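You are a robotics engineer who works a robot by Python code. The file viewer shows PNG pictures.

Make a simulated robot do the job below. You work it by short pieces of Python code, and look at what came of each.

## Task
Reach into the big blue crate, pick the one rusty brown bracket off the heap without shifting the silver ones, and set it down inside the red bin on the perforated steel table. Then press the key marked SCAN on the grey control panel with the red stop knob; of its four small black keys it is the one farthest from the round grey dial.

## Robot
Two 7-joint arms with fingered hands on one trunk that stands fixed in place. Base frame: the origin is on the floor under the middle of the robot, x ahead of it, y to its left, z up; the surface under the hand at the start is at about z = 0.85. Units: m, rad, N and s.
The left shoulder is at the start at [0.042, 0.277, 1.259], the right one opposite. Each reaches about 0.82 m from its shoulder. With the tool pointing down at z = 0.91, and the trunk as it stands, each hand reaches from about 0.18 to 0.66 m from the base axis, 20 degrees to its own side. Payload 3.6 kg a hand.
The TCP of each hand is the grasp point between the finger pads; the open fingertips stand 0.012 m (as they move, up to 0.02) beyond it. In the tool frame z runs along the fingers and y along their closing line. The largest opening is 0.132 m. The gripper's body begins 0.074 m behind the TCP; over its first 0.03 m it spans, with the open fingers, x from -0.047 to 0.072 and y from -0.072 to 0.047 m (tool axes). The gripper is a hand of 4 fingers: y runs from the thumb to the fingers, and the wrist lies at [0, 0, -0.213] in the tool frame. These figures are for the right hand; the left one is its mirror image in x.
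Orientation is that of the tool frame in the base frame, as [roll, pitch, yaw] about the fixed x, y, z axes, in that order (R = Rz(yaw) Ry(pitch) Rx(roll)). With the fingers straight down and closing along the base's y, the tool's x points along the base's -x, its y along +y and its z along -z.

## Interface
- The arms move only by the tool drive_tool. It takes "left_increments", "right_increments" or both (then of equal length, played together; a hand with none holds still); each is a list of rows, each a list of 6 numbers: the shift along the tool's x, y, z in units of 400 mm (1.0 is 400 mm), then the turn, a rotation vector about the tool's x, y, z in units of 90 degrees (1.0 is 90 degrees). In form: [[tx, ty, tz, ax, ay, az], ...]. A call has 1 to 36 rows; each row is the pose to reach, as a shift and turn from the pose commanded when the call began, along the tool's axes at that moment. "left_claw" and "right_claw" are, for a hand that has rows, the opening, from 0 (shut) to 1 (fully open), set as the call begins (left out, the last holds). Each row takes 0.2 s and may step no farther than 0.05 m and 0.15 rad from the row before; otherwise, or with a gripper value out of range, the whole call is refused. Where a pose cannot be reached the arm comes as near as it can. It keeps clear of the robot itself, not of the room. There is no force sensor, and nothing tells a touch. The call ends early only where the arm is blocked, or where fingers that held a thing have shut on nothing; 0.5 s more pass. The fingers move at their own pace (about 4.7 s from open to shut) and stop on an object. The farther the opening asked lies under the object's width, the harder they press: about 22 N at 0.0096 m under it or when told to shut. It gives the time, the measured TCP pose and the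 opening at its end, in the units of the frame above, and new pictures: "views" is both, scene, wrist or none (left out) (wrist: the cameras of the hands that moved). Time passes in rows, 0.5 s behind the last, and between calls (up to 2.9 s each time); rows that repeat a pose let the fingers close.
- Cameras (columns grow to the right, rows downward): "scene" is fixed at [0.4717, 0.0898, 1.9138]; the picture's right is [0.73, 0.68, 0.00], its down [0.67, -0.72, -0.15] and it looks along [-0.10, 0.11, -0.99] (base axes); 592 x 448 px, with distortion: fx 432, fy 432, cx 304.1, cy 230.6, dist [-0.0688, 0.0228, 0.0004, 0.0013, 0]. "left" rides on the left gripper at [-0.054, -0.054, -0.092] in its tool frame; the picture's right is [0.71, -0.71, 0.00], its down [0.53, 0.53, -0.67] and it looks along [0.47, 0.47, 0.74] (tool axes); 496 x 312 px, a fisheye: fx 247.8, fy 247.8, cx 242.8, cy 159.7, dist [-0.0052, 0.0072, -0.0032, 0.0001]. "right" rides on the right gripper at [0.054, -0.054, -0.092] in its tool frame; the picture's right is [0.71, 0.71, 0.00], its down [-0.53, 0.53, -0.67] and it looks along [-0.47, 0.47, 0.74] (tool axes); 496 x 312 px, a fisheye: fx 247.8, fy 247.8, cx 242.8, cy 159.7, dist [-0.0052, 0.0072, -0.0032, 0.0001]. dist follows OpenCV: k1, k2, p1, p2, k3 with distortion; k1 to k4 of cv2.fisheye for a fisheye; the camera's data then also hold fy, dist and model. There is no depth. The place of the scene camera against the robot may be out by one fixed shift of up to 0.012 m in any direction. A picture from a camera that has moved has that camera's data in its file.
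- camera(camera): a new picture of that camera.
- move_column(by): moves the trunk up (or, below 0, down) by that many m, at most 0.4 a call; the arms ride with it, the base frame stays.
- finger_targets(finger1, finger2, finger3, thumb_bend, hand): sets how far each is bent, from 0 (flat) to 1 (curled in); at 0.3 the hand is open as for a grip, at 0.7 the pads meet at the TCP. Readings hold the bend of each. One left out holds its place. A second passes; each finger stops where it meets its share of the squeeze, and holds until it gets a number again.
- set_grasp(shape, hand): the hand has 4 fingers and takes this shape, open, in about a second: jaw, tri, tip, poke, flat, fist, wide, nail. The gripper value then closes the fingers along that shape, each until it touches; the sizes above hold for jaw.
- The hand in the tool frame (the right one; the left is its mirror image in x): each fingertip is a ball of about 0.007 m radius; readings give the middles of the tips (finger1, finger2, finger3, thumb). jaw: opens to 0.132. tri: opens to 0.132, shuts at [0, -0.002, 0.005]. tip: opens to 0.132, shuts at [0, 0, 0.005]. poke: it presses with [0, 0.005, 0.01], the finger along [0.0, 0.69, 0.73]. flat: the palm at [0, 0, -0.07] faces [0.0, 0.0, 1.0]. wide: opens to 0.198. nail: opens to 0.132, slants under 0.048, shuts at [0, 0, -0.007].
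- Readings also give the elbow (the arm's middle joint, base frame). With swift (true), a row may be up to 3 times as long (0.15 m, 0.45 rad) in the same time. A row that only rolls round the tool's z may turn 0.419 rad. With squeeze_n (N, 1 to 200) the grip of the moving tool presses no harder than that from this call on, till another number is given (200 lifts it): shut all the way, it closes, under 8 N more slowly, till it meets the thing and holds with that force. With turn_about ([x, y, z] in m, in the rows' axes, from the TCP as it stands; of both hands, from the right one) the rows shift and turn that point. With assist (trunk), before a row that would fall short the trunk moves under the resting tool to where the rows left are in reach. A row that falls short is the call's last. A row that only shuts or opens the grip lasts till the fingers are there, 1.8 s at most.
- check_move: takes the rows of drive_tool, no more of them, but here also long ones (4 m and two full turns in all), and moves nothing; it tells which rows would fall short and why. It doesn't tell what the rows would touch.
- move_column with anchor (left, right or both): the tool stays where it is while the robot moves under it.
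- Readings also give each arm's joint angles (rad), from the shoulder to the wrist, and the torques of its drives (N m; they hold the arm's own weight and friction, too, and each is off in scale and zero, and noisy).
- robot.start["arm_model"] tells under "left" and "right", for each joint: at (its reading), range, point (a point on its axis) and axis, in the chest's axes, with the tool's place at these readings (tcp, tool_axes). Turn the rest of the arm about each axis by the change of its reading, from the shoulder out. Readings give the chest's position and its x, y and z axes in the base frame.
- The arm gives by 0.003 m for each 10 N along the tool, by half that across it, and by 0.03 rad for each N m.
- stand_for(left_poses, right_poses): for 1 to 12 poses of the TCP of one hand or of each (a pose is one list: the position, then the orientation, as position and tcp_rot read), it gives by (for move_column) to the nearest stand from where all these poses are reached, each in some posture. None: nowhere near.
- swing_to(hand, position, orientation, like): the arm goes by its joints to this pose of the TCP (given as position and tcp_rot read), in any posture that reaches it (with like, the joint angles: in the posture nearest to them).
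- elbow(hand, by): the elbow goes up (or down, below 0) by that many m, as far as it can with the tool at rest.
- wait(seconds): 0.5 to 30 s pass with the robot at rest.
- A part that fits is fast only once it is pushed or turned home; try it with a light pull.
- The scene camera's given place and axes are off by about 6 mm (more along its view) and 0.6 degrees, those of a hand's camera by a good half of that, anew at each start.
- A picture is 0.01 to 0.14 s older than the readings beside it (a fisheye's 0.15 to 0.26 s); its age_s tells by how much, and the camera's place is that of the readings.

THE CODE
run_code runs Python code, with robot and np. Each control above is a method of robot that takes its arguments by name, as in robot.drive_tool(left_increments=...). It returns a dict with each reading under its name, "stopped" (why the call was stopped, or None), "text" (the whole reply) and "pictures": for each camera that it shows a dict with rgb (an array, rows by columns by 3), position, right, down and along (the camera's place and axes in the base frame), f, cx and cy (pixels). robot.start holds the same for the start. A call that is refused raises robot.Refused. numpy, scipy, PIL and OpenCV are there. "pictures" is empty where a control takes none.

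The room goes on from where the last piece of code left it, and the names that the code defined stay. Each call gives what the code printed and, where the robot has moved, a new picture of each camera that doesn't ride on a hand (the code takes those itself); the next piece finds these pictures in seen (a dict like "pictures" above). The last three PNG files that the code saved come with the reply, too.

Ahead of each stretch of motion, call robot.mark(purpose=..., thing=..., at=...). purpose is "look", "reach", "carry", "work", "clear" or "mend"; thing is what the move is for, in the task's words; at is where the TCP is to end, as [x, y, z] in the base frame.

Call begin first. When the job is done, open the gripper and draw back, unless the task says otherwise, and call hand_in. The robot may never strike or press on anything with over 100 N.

Request:
begin()

```text
The code runs in /workdir/runs/start0.
time: 0.0
left_position: [0.4548, 0.3977, 1.2427]
left_tcp_rot: [-3.141, -0.001, -3.141]
left_width: 0.1322
left_shape: jaw
left_bend: [0.3, 0.3, 0.3, 0.3]
left_fingertips: [[-0.0731, 0.0001, 0.0055], [0.0005, 0.0725, 0.0052], [0.0735, 0.0001, 0.005], [-0.0015, -0.0733, 0.0052]]
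left_joint angles: [1.445, 1.325, -0.859, 1.539, -1.377, 2.011, -0.962]
left_joint torques: [11.81, 5.14, 4.58, -0.05, 0.0, -0.1, -0.05]
left_elbow: [0.2214, 0.5221, 1.3315]
right_position: [0.4823, -0.0425, 1.2423]
right_tcp_rot: [-3.141, 0.0, 3.141]
right_width: 0.1322
right_shape: jaw
right_bend: [0.3, 0.3, 0.3, 0.3]
right_fingertips: [[0.0722, -0.0007, 0.0048], [0.0002, 0.0722, 0.0049], [-0.0721, 0.0002, 0.005], [-0.0004, -0.0734, 0.0044]]
right_joint angles: [2.206, 0.531, -1.798, 1.175, -0.803, 1.503, 2.51]
right_joint torques: [14.52, 5.85, 4.58, -2.27, 0.08, -0.05, -0.24]
right_elbow: [0.2935, -0.264, 1.4511]
trunk travel left (down, up): [-0.519, 0.157]
chest position: [0.0012, -0.0001, 1.2424]
chest axes: [[1.0, 0.0, -0.0083], [0.0, 1.0, 0.0], [0.0083, 0.0, 1.0]]
at 0 s; pictures: scene
```

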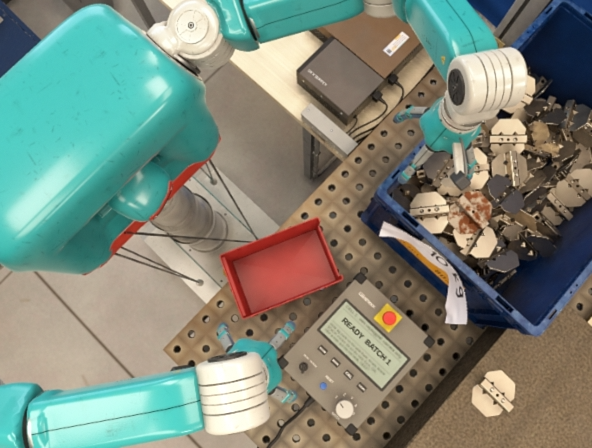

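```python
from PIL import Image
import cv2
print(robot.start.keys())
P={}
for c in ['scene','left','right']:
    r=robot.camera(camera=c)
    p=r['pictures'][c]; P[c]=p
    print(c,{k:v for k,v in p.items() if k!='rgb'})
    im=Image.fromarray(p['rgb']); im=im.resize((im.width*2 if c=='scene' else im.width*3,im.height*2 if c=='scene' else im.height*3),Image.LANCZOS); im.save(c+'.png')
print(robot.start['arm_model'])
```

```text
dict_keys(['stopped', 'text', 'time', 'left_position', 'left_tcp_rot', 'left_width', 'left_shape', 'left_bend', 'left_fingertips', 'left_joint angles', 'left_joint torques', 'left_elbow', 'right_position', 'right_tcp_rot', 'right_width', 'right_shape', 'right_bend', 'right_fingertips', 'right_joint angles', 'right_joint torques', 'right_elbow', 'trunk travel left (down, up)', 'chest position', 'chest axes', 'pictures', 'arm_model'])
scene {'position': array([0.4717, 0.0898, 1.9138]), 'right': array([0.7335, 0.6797, 0.    ]), 'down': array([ 0.6719, -0.725 , -0.1513]), 'along': array([-0.1028,  0.1109, -0.9885]), 'f': 432.0, 'cx': 304.1, 'cy': 230.6, 'fy': 432.0, 'dist': array([-0.0688,  0.0228,  0.0004,  0.0013,  0.    ]), 'model': 'radial', 'age_s': 0.106}
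left {'position': array([0.5079, 0.3428, 1.3353]), 'right': array([-7.070e-01, -7.072e-01,  4.000e-04]), 'down': array([-0.5263,  0.5264,  0.6677]), 'along': array([-0.4724,  0.4719, -0.7444]), 'f': 247.8, 'cx': 242.8, 'cy': 159.7, 'fy': 247.8, 'dist': array([-0.0052,  0.0072, -0.0032,  0.0001]), 'model': 'fisheye', 'age_s': 0.169}
right {'position': array([ 0.4275, -0.0955,  1.3321]), 'right': array([-7.074e-01,  7.068e-01,  3.000e-04]), 'down': array([0.5266, 0.5267, 0.6673]), 'along': array([ 0.4715,  0.4722, -0.7448]), 'f': 247.8, 'cx': 242.8, 'cy': 159.7, 'fy': 247.8, 'dist': array([-0.0052,  0.0072, -0.0032,  0.0001]), 'model': 'fisheye', 'age_s': 0.185}
{'left': {'at': [1.44583, 1.32401, -0.85818, 1.53955, -1.37759, 2.01097, -0.96168], 'range': [[-1.15192, 2.96706], [-0.40143, 2.56563], [-2.56563, 2.56563], [0.03491, 2.51327], [-2.86234, 2.86234], [-2.00713, 2.00713], [-3.00197, 3.00197]], 'point': [[0.0188, 0.2145, 0.0015], [0.0388, 0.2773, 0.0183], [0.0871, 0.3555, 0.0362], [0.2208, 0.5221, 0.0904], [0.3032, 0.4992, 0.1355], [0.4477, 0.3979, 0.2202], [0.4482, 0.3979, 0.1652]], 'axis': [[0.0003, -0.9553, -0.2956], [0.1237, -0.2933, 0.948], [-0.5157, -0.8352, -0.191], [0.4606, -0.0823, -0.8838], [-0.7382, 0.5174, -0.4329], [0.5722, 0.8201, 0.0046], [-0.0087, 0.0005, 1.0]], 'slides': [False, False, False, False, False, False, False], 'tcp': [0.4496, 0.3978, 0.0074], 'tool_axes': [[-1.0, 0.0001, -0.0087], [0.0001, 1.0, -0.0005], [0.0087, -0.0005, -1.0]]}, 'right': {'at': [2.2054, 0.53006, -1.79699, 1.17478, -0.80338, 1.50325, 2.50926], 'range': [[-1.15192, 2.96706], [-0.40143, 2.56563], [-2.56563, 2.56563], [0.03491, 2.51327], [-2.86234, 2.86234], [-2.00713, 2.00713], [-3.00197, 3.00197]], 'point': [[0.0188, -0.2146, 0.0015], [0.035, -0.2732, 0.0321], [0.1083, -0.2776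, 0.0901], [0.2886, -0.262, 0.2159], [0.3605, -0.1991, 0.2305], [0.4761, -0.0415, 0.2182], [0.4766, -0.0415, 0.1632]], 'axis': [[-0.0003, -0.9554, 0.2955], [0.5936, -0.2379, -0.7688], [0.7835, -0.0473, 0.6196], [-0.5372, 0.4494, 0.7137], [0.5903, 0.8048, -0.0625], [-0.8066, 0.5911, -0.0065], [0.0083, 0.0002, -1.0]], 'slides': [False, False, False, False, False, False, False], 'tcp': [0.4779, -0.0415, 0.0053], 'tool_axes': [[-1.0, 0.0001, -0.0083], [0.0001, 1.0, 0.0002], [0.0083, 0.0002, -1.0]]}}
at 0 s; pictures: scene.png, left.png, right.png
```

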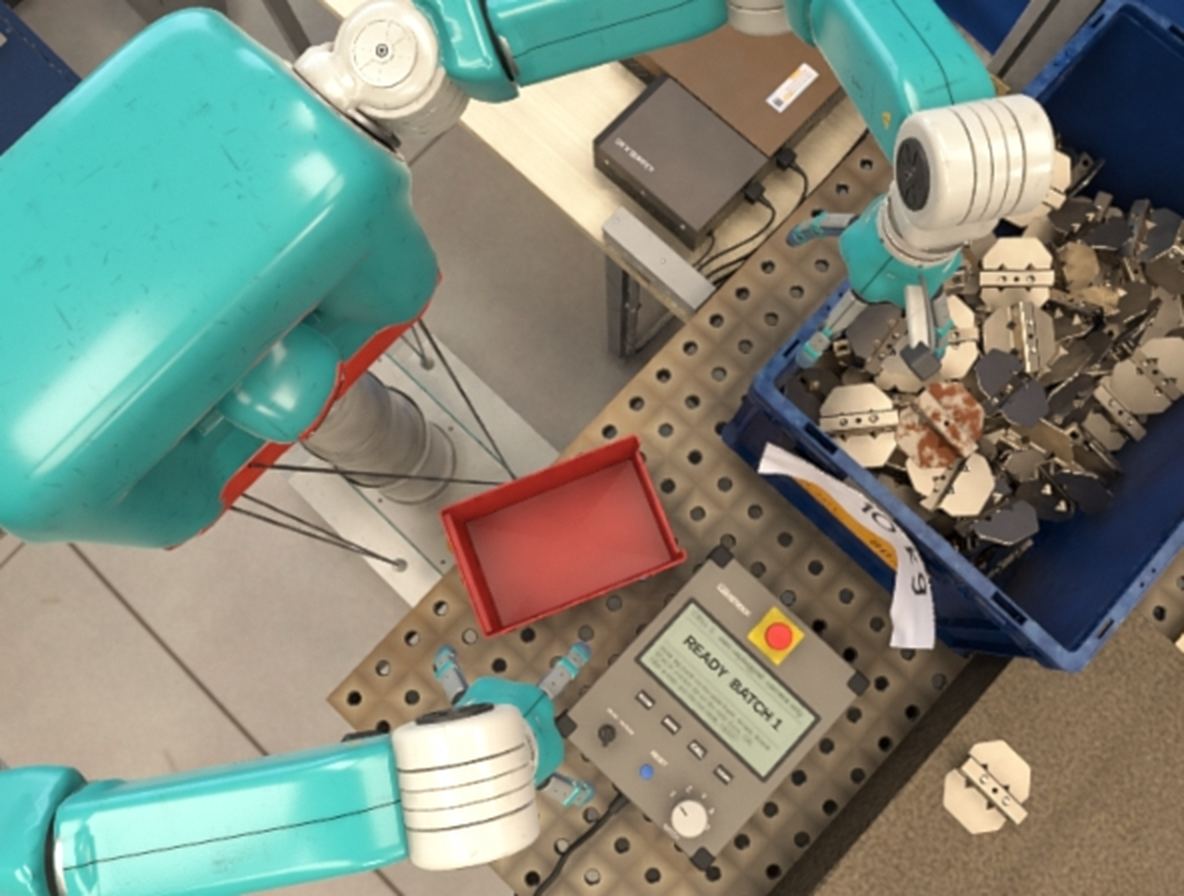

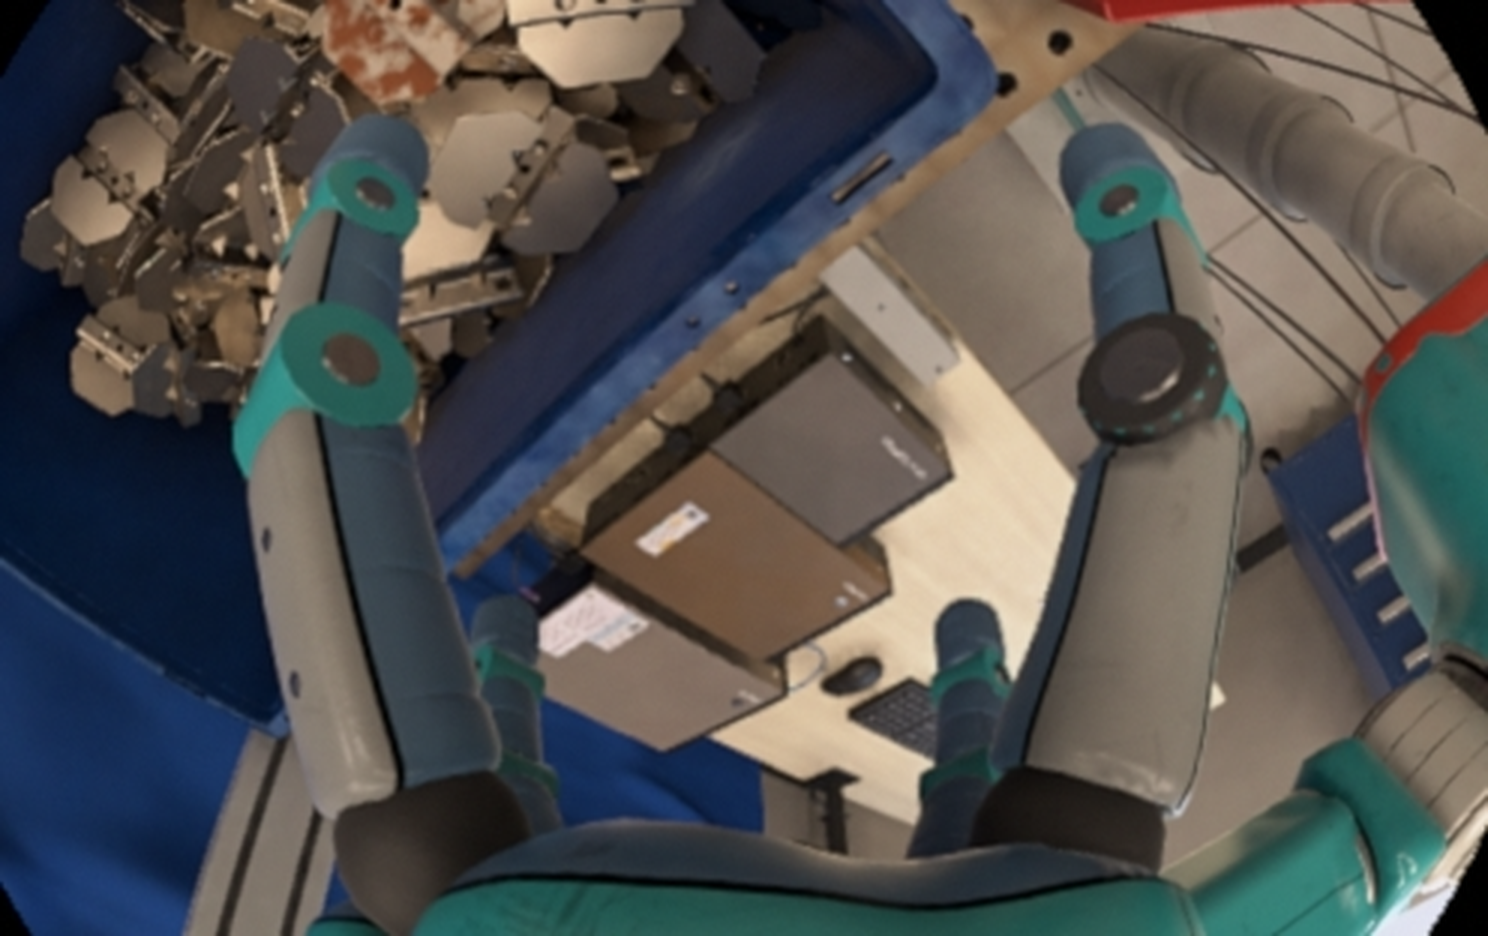

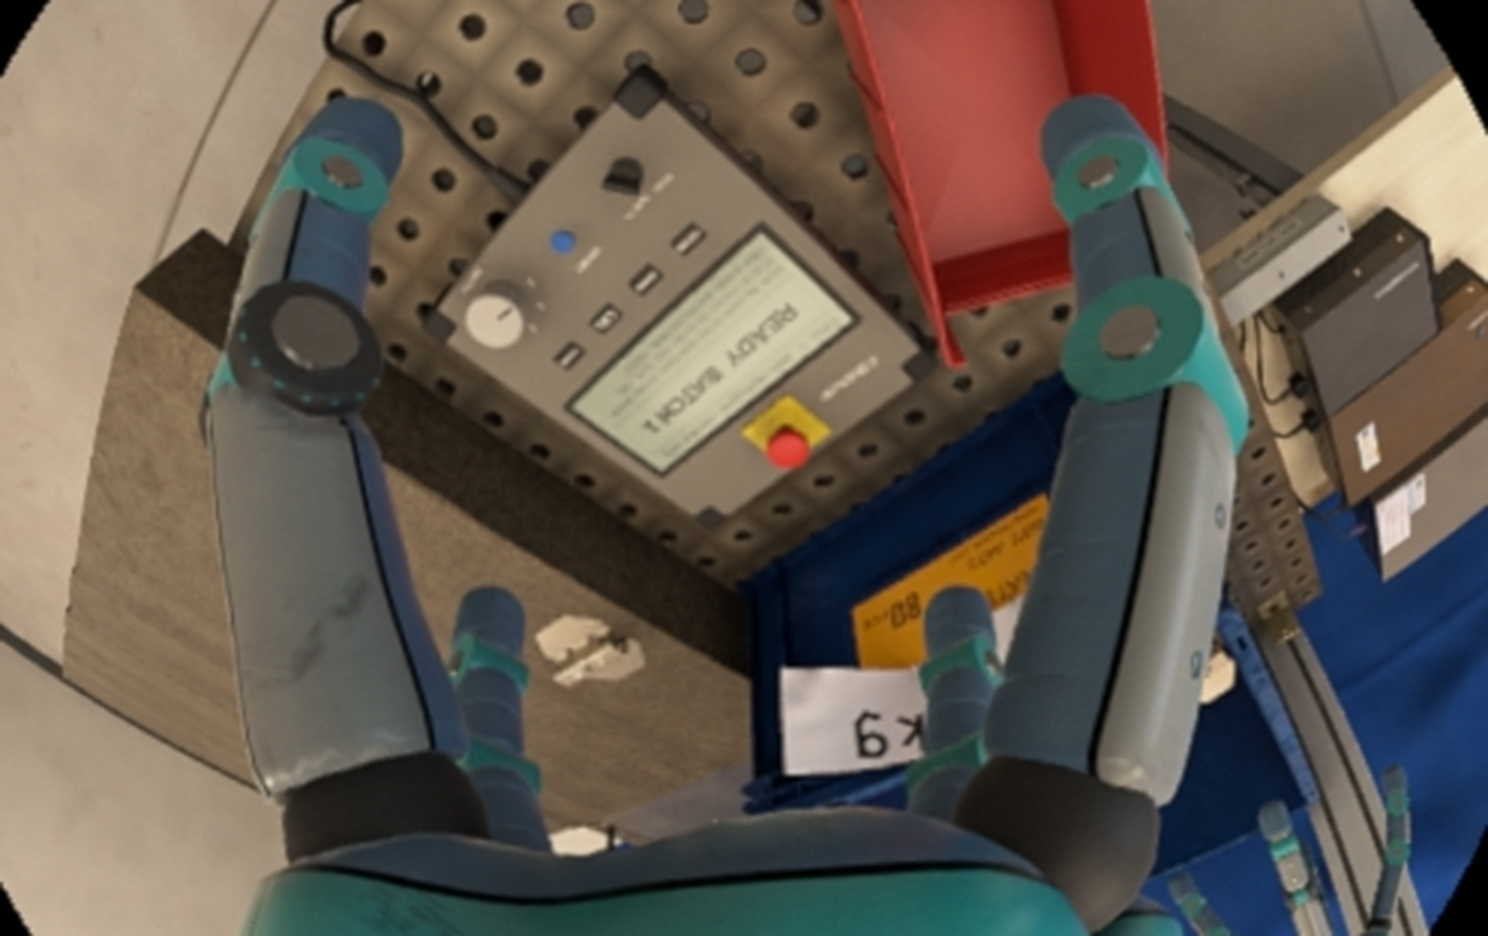

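```python
from scipy.spatial.transform import Rotation as Rot
def K(p): return np.array([[p['f'],0,p['cx']],[0,p['fy'],p['cy']],[0,0,1.]])
def Rc(p): return np.stack([p['right'],p['down'],p['along']],1)
def ray(p,u,v):
    pt=np.array([[[u,v]]],float)
    if p['model']=='fisheye': n=cv2.fisheye.undistortPoints(pt,K(p),np.array(p['dist'],float))[0,0]
    else: n=cv2.undistortPoints(pt,K(p),np.array(p['dist'],float))[0,0]
    d=Rc(p)@np.array([n[0],n[1],1.]); return np.array(p['position']),d/np.linalg.norm(d)
def proj(p,X):
    X=np.atleast_2d(X).astype(float); Xc=(X-p['position'])@Rc(p)
    if p['model']=='fisheye': o,_=cv2.fisheye.projectPoints(Xc[None].copy(),np.zeros(3),np.zeros(3),K(p),np.array(p['dist'],float))
    else: o,_=cv2.projectPoints(Xc,np.zeros(3),np.zeros(3),K(p),np.array(p['dist'],float))
    return o.reshape(-1,2)
def onz(p,u,v,z):
    o,d=ray(p,u,v); return o+d*(z-o[2])/d[2]
def tri(*obs):
    A=np.zeros((3,3));b=np.zeros(3);rs=[]
    for p,u,v in obs:
        o,d=ray(p,u,v);M=np.eye(3)-np.outer(d,d);A+=M;b+=M@o;rs.append((o,M))
    X=np.linalg.solve(A,b); return X,[float(np.linalg.norm(M@(X-o))) for o,M in rs]
def avg(c,n=6):
    ps=[robot.camera(camera=c)['pictures'][c] for _ in range(n)]
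    p=dict(ps[-1]); p['rgb']=np.mean([q['rgb'].astype(float) for q in ps],0).round().astype(np.uint8); return p
from PIL import ImageDraw
def crop(p,box,s,name,grid=10,pts=None,gam=1.0):
    x0,y0,x1,y1=box
    a=p['rgb']
    if gam!=1: a=(255*(a/255.)**gam).astype(np.uint8)
    im=Image.fromarray(a).crop(box).resize(((x1-x0)*s,(y1-y0)*s),Image.BICUBIC)
    d=ImageDraw.Draw(im)
    if grid:
        for x in range((x0//grid+1)*grid,x1,grid):
            X=(x-x0+.5)*s; d.line([X,0,X,8],fill='yellow'); d.text((X-8,10),str(x),fill='yellow')
        for y in range((y0//grid+1)*grid,y1,grid):
            Y=(y-y0+.5)*s; d.line([0,Y,8,Y],fill='yellow'); d.text((10,Y-5),str(y),fill='yellow')
    if pts is not None:
        for u,v in pts:
            X=(u-x0+.5)*s;Y=(v-y0+.5)*s; d.ellipse([X-3,Y-3,X+3,Y+3],outline='lime')
    im.save(name); return im
for c in ['scene','left','right']: P[c]=avg(c)
P0=dict(P)
crop(P['scene'],(400,150,530,280),8,'a.png')
crop(P['left'],(70,0,240,100),7,'b.png')
crop(P['scene'],(460,360,530,430),12,'c.png')
```

```text
at 0 s; pictures: a.png, b.png, c.png
```

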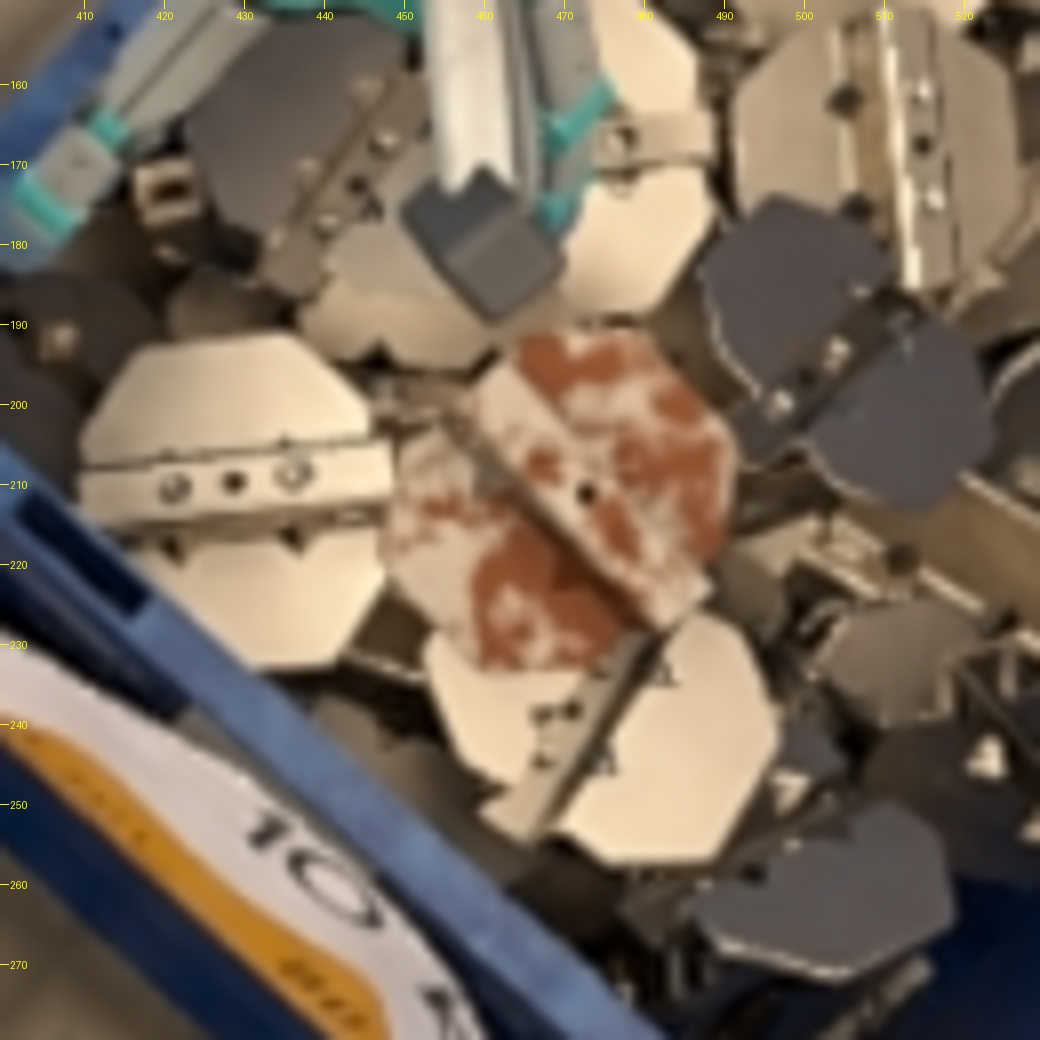

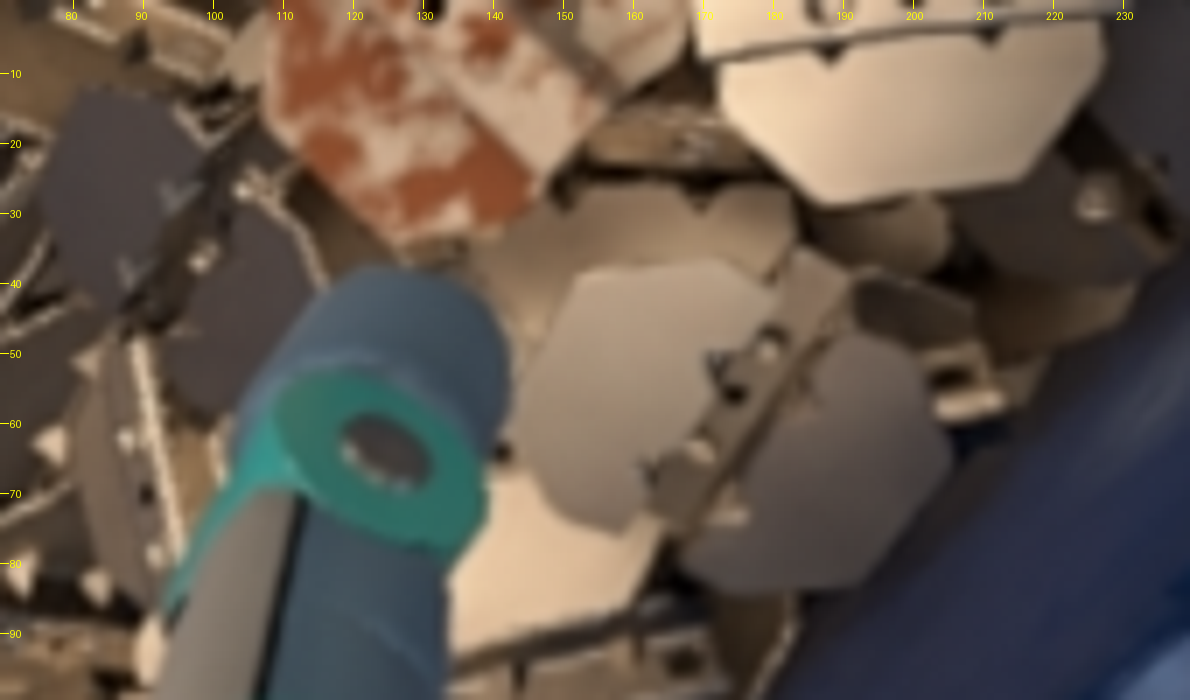

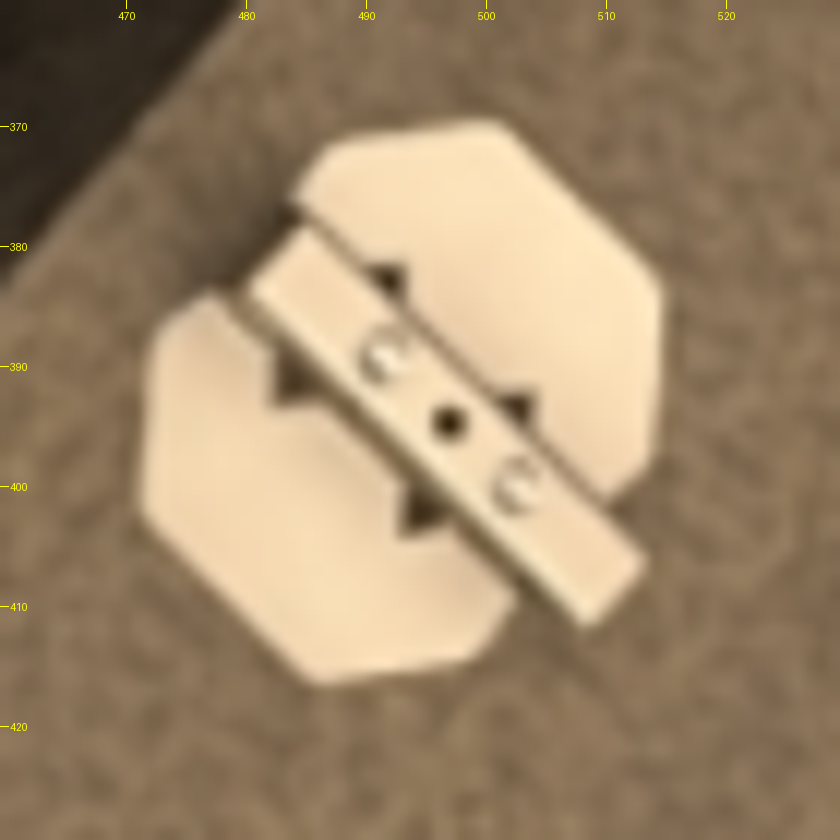

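```python
np.set_printoptions(precision=4,suppress=True,linewidth=150)
S,L,Rr=P0['scene'],P0['left'],P0['right']
for n,a,b in [('spot',(467.3,207.3),(139,5.5)),('ribc',(462.5,194),(146,25)),('oc1',(478,190.5),(125,34)),('oc2',(491,204),(107,15)),('rs',(484,199.3),(117,20.5)),('s1',(435,191),(187,28.5)),('s2',(417,193),(215,24)),('t',(435,204.5),(188,7)),('hole',(444,172.5),(174.3,55.5))]:
    print(n,tri((S,*a),(L,*b)), ray(S,*a)[1], ray(L,*b)[1])
crop(S,(270,260,450,448),6,'a.png')
crop(Rr,(130,10,330,190),6,'b.png')
crop(S,(205,200,365,335),7,'c.png')
```

```text
spot (array([0.6005, 0.4743, 0.9742]), [0.008749929087622326, 0.008749929087622167]) [ 0.1307  0.382  -0.9149] [ 0.222   0.3164 -0.9223]
ribc (array([0.5741, 0.4944, 0.9664]), [0.008283503231286115, 0.008283503231286096]) [ 0.1037  0.3966 -0.9121] [ 0.1515  0.3607 -0.9203]
oc1 (array([0.621 , 0.5971, 0.8177]), [0.00444943779457581, 0.004449437794576126]) [ 0.1221  0.4202 -0.8992] [ 0.1937  0.4259 -0.8838]
oc2 (array([0.6495, 0.5413, 0.9219]), [0.0071467258133699986, 0.0071467258133702]) [ 0.1611  0.4147 -0.8956] [ 0.2949  0.4001 -0.8677]
rs (array([0.6332, 0.5484, 0.9002]), [0.007338322168187536, 0.007338322168187762]) [ 0.144   0.4139 -0.8989] [ 0.2513  0.4002 -0.8813]
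s1 (array([0.5156, 0.4036, 1.1236]), [0.004018746673373702, 0.004018746673373767]) [ 0.0559  0.3668 -0.9286] [ 0.0183  0.2827 -0.959 ]
s2 (array([0.4962, 0.3961, 1.0705]), [0.0025455158900320085, 0.0025455158900319166]) [ 0.0298  0.3399 -0.94  ] [-0.0514  0.2015 -0.9781]
t (array([0.5342, 0.4021, 1.0693]), [0.006312696946506533, 0.00631269694650661]) [ 0.0762  0.3457 -0.9352] [ 0.073   0.2177 -0.9733]
hole (array([0.5051, 0.3932, 1.2242]), [0.0034418832539593403, 0.0034418832539590033]) [ 0.0427  0.4063 -0.9128] [-0.014   0.3885 -0.9213]
at 0 s; pictures: a.png, b.png, c.png
```

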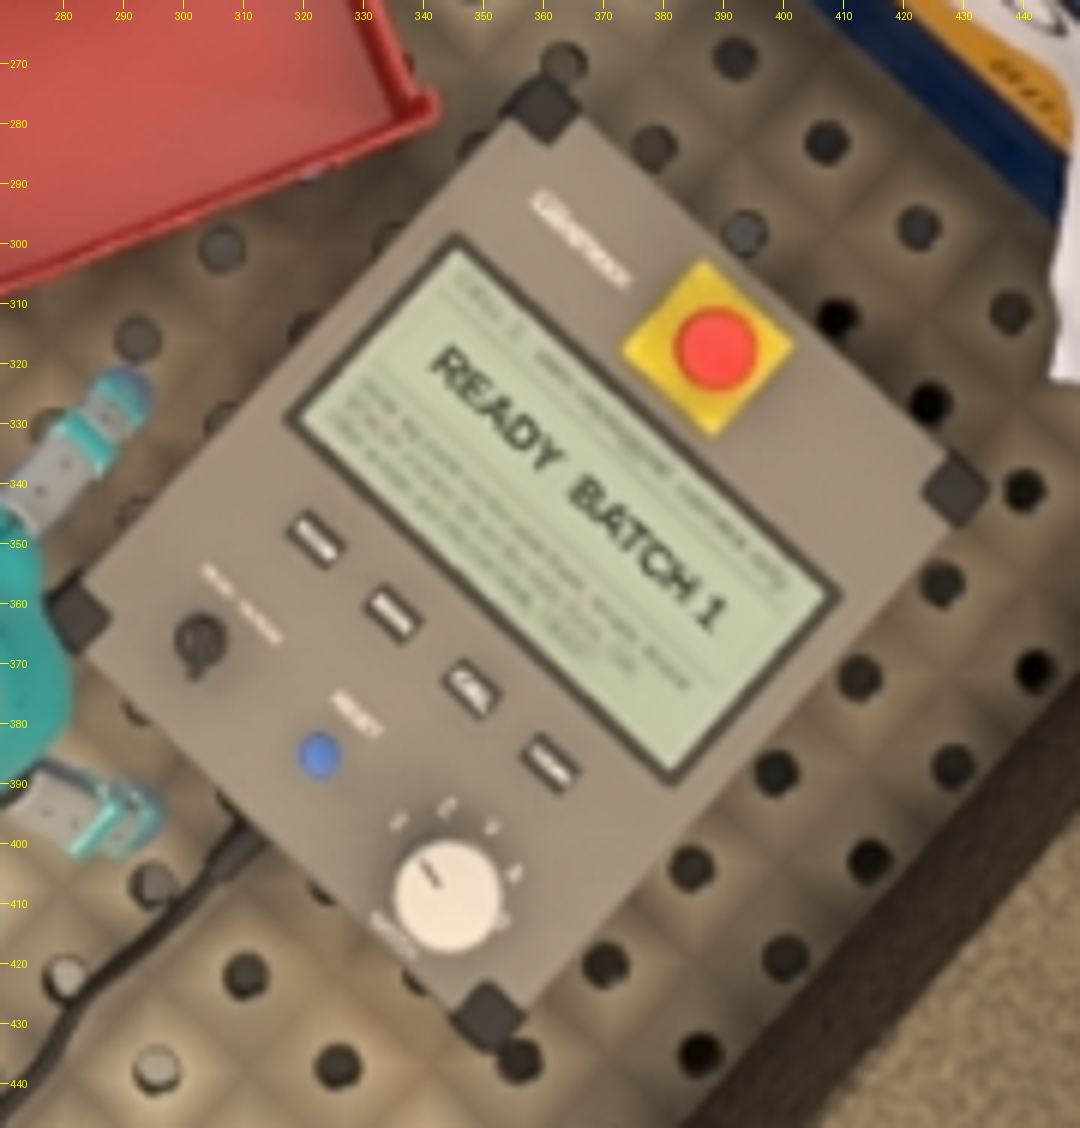

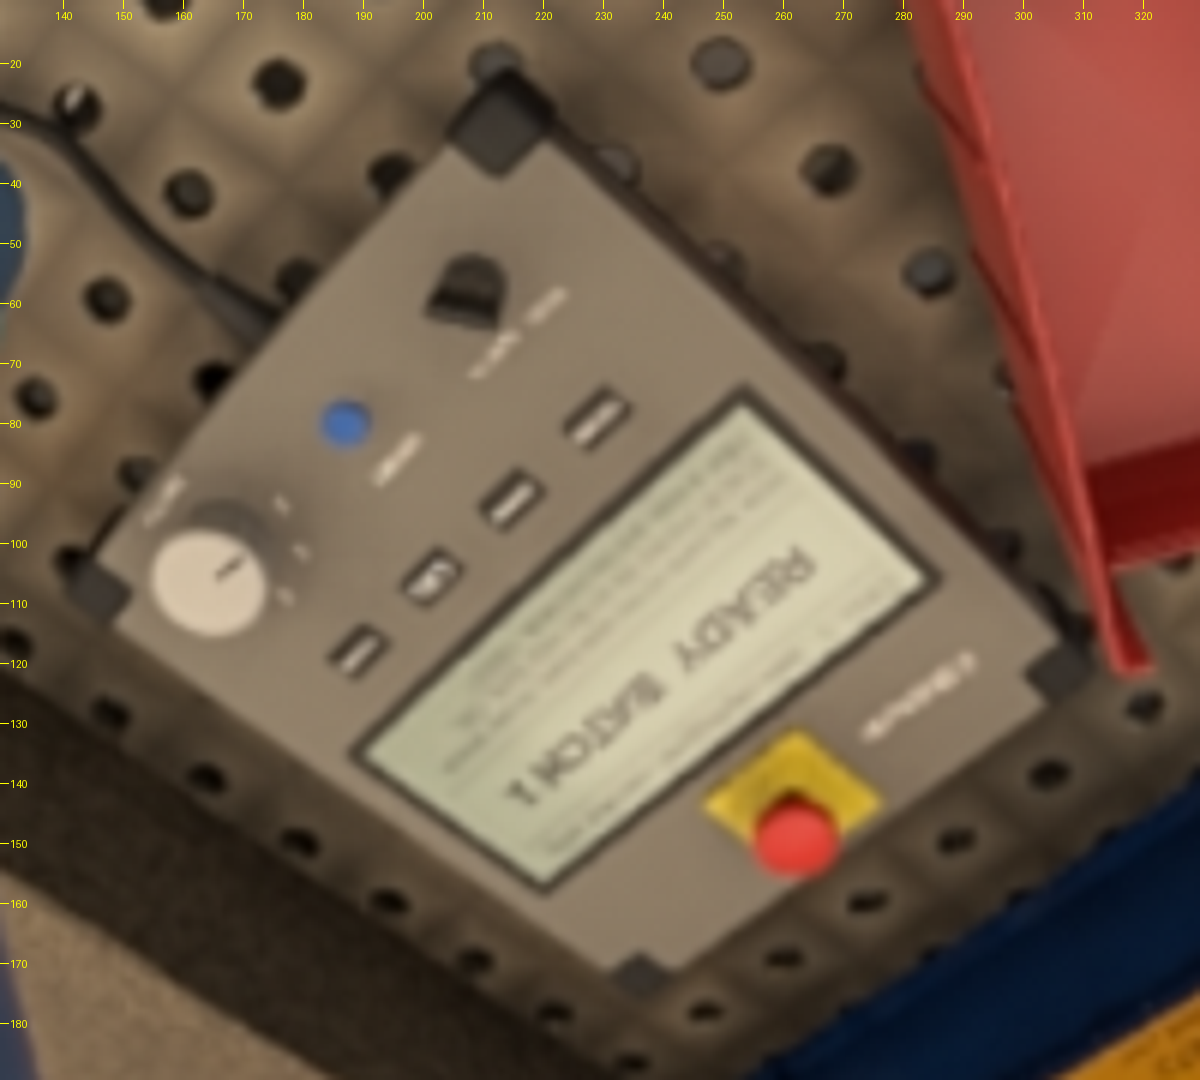

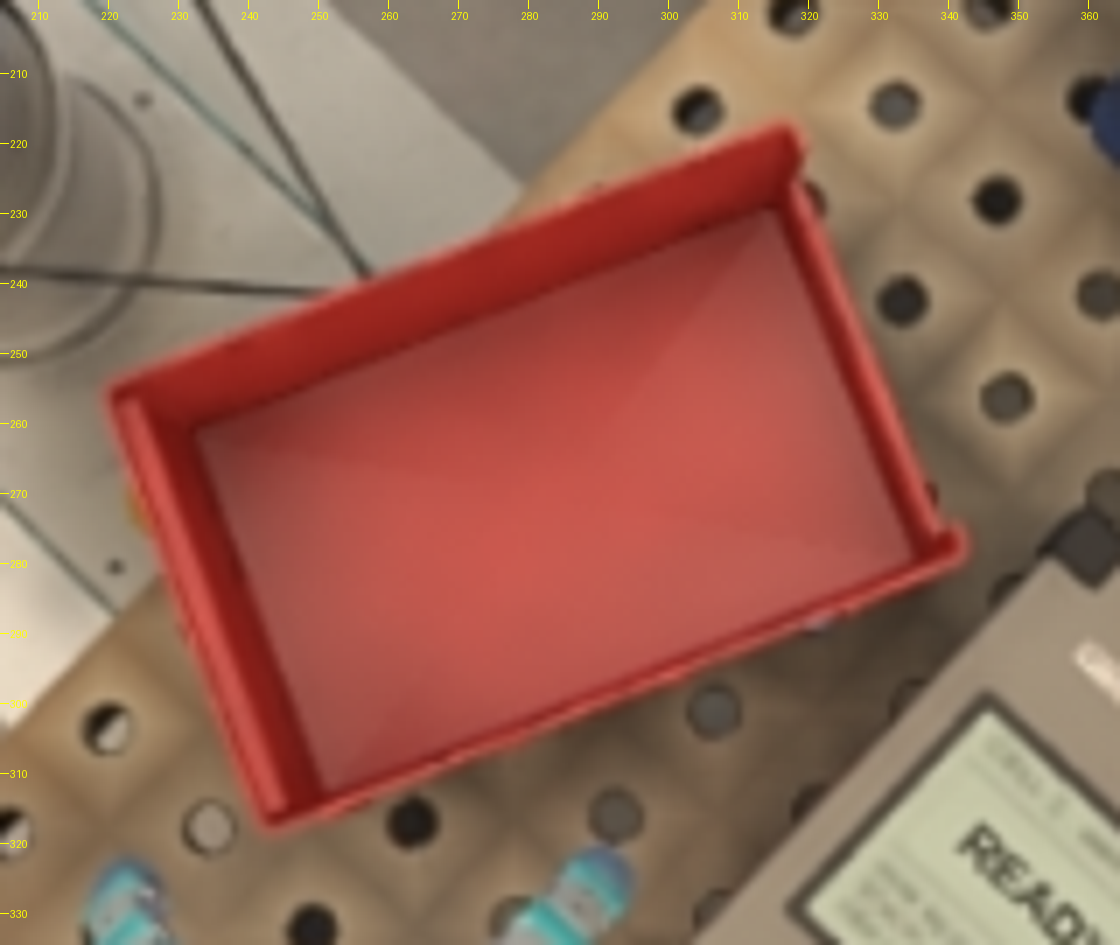

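```python
prs=[('key1',(322,349.3),(228.7,79)),('key2',(334.8,361.5),(214.5,92.7)),('key3',(348,374),(201.3,105.4)),('key4',(361,386.5),(189,117.7)),('blue',(322.7,385.2),(186.8,80)),
('d1',(345.5,300.3),(284,105.8)),('d2',(319,329),(253.2,76.3)),('d3',(381.3,388),(190,135.2)),('d4',(407.5,358.5),(220,156.3)),('red',(388.7,317.7),(262,149.5)),('dial',(344,408.7),(164,106.5)),
('h',(306.3,301),(284.3,54.8)),('h',(292.3,316.3),(267.6,37.7)),('h',(392,269),(320.2,127)),('h',(310.2,422),(161,41.6)),('h',(370,420.3),(131.5,116.5)),('h',(384.6,404.2),(147.8,128.5)),('h',(398.7,388.3),(163.7,139)),('h',(412.6,372.3),(179,149.7)),('h',(378.4,284),(320.2,127)),('h',(393.5,298.3),(304.2,138.5)),('binc',(342,278),(318,121))]
for n,a,b in prs:
    print(n,tri((S,*a),(Rr,*b)), onz(S,*a,.85), onz(Rr,*b,.85))
```

```text
key1 (array([0.588 , 0.0269, 0.8641]), [0.001280790037952762, 0.0012807900379529125]) [0.5886 0.0268 0.85  ] [0.594  0.0298 0.85  ]
key2 (array([0.6291, 0.0263, 0.8689]), [0.001919369389970388, 0.001919369389970518]) [0.6304 0.0265 0.85  ] [0.6389 0.03   0.85  ]
key3 (array([0.671 , 0.0259, 0.8699]), [0.0021464963177918674, 0.0021464963177919225]) [0.6733 0.0263 0.85  ] [0.6832 0.0296 0.85  ]
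key4 (array([0.7119, 0.0251, 0.8736]), [0.002569365502986296, 0.0025693655029862964]) [0.7156 0.0257 0.85  ] [0.7285 0.0294 0.85  ]
blue (array([ 0.6451, -0.0339,  0.8698]), [0.002936920852988256, 0.002936920852988482]) [ 0.6464 -0.0339  0.85  ] [ 0.6565 -0.0336  0.85  ]
d1 (array([0.5495, 0.151 , 0.868 ]), [0.0009297393603032344, 0.0009297393603032565]) [0.5517 0.1517 0.85  ] [0.5533 0.1609 0.85  ]
d2 (array([0.5501, 0.0575, 0.8626]), [0.00029999039218540723, 0.0002999903921853724]) [0.5508 0.0573 0.85  ] [0.5537 0.0615 0.85  ]
d3 (array([0.7482, 0.0553, 0.8749]), [0.0017543976321863842, 0.0017543976321862428]) [0.7536 0.0558 0.85  ] [0.7671 0.0622 0.85  ]
d4 (array([0.7489, 0.148 , 0.8736]), [0.0007828409811146169, 0.0007828409811144232]) [0.7545 0.1499 0.85  ] [0.7661 0.1601 0.85  ]
red (array([0.6482, 0.187 , 0.9004]), [1.7712763051625818e-05, 1.7712763051843878e-05]) [0.657  0.1918 0.85  ] [0.674 0.22  0.85 ]
dial (array([ 0.7106, -0.0365,  0.8987]), [0.0032027144535103653, 0.00320271445351017]) [ 0.7202 -0.0397  0.85  ] [ 0.7447 -0.0328  0.85  ]
h (array([0.4817, 0.0858, 0.8021]), [0.0016687111792213927, 0.0016687111792214398]) [0.4828 0.0856 0.85  ] [0.4753 0.0698 0.85  ]
h (array([0.4822, 0.0332, 0.7959]), [0.0012876224968655823, 0.0012876224968655706]) [0.4829 0.0355 0.85  ] [0.4756 0.0205 0.85  ]
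h (array([0.5622, 0.2988, 0.8042]), [0.027913071097547083, 0.02791307109754692]) [0.585  0.2861 0.85  ] [0.525  0.2674 0.85  ]
h (array([ 0.721 , -0.1515,  0.6278]), [0.00915467643843882, 0.009154676438438846]) [ 0.6821 -0.1164  0.85  ] [ 0.6247 -0.1285  0.85  ]
h (array([ 0.7837, -0.0483,  0.8833]), [0.03473682769001875, 0.03473682769001879]) [ 0.7834 -0.0178  0.85  ] [ 0.8242 -0.0803  0.85  ]
h (array([0.7917, 0.0007, 0.8712]), [0.03579547087983908, 0.03579547087983925]) [0.7844 0.0331 0.85  ] [ 0.8255 -0.029   0.85  ]
h (array([0.7998, 0.0503, 0.8561]), [0.03671258110777118, 0.03671258110777128]) [0.7848 0.0834 0.85  ] [0.824  0.0199 0.85  ]
h (array([0.8056, 0.1017, 0.8465]), [0.03758436490101698, 0.037584364901016916]) [0.7849 0.1338 0.85  ] [0.8246 0.0694 0.85  ]
h (array([0.5489, 0.2349, 0.8894]), [0.03174456264218837, 0.031744562642188535]) [0.5846 0.2358 0.85  ] [0.525  0.2674 0.85  ]
h (array([0.5975, 0.2375, 0.8837]), [0.0327296816596225, 0.0327296816596225]) [0.6348 0.2348 0.85  ] [0.5751 0.2679 0.85  ]
binc (array([0.503 , 0.1778, 0.9489]), [0.002717150386392754, 0.002717150386392666]) [0.5092 0.1861 0.85  ] [0.5192 0.2491 0.85  ]
at 0 s; pictures: none, as the robot has not moved
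```

```python
def Rt(rpy): return Rot.from_euler('xyz',rpy).as_matrix()
st=robot.start
tipsL=np.array(st['left_position'])+np.array(st['left_fingertips'])@Rt(st['left_tcp_rot']).T
tipsR=np.array(st['right_position'])+np.array(st['right_fingertips'])@Rt(st['right_tcp_rot']).T
crop(S,(340,0,592,350),4,'a.png',grid=20,pts=proj(S,tipsL),gam=.7)
crop(Rr,(165,190,230,245),14,'b.png')
crop(L,(0,0,496,312),3,'c.png',grid=20,pts=proj(L,tipsL),gam=.7)
```

```text
at 0 s; pictures: a.png, b.png, c.png
```

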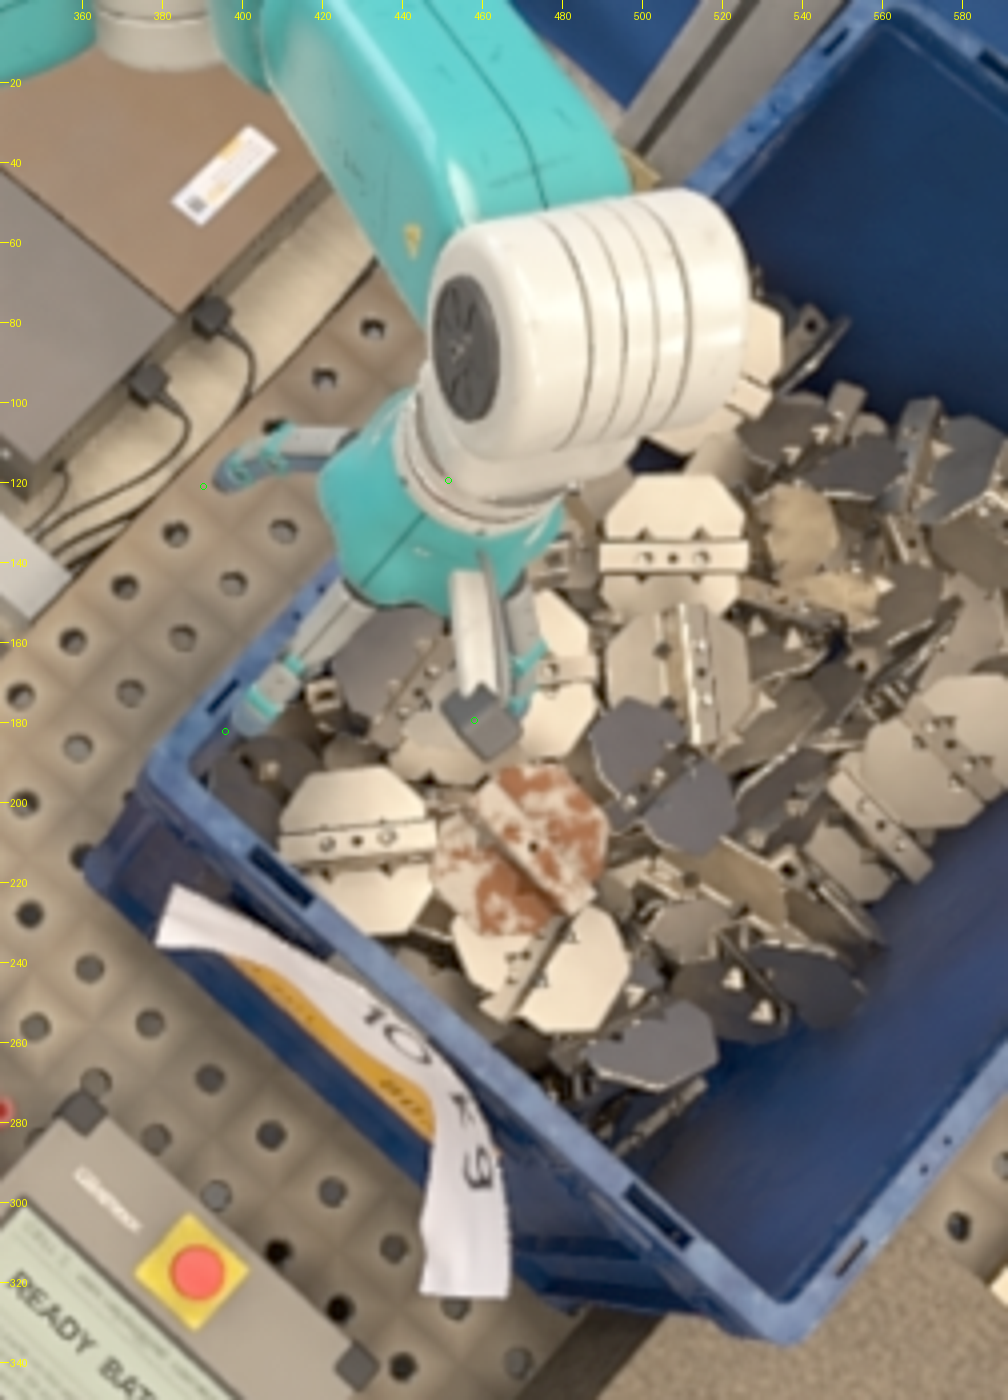

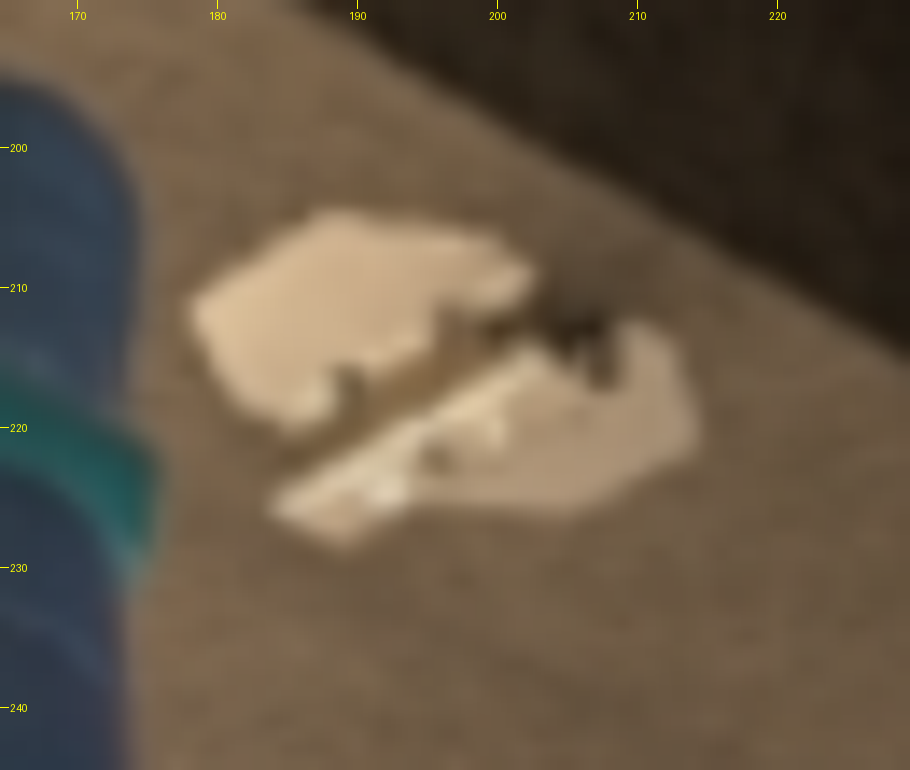

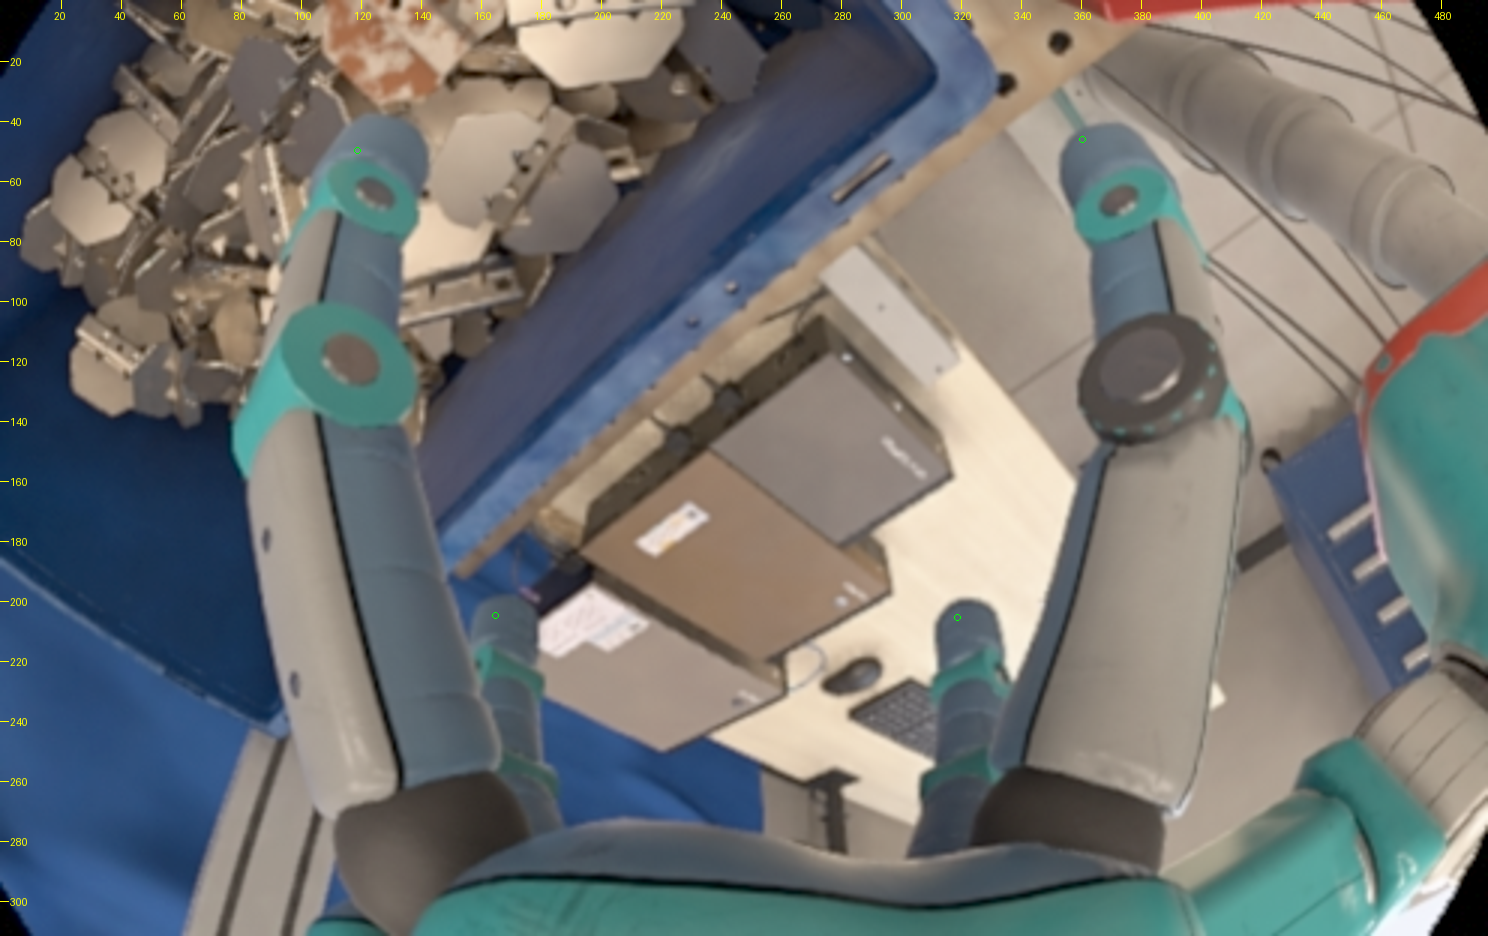

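```python
crop(S,(200,300,320,420),8,'a.png',pts=proj(S,tipsR))
crop(S,(380,95,490,200),9,'b.png',pts=proj(S,tipsL))
crop(Rr,(0,0,496,312),3,'c.png',grid=20,pts=np.vstack([proj(Rr,tipsR),proj(Rr,tipsL)]),gam=.7)
print(proj(S,tipsR),proj(S,tipsL),proj(Rr,tipsL))
```

```text
[[216.0569 332.8668]
 [282.5171 330.2007]
 [284.8706 398.7162]
 [217.0064 401.8702]] [[458.1079 179.5243]
 [451.511  119.6356]
 [390.3817 121.0485]
 [395.7846 182.3144]] [[393.058  294.6364]
 [432.3453 283.5573]
 [463.5499 259.5822]
 [422.5978 272.4157]]
at 0 s; pictures: a.png, b.png, c.png
```

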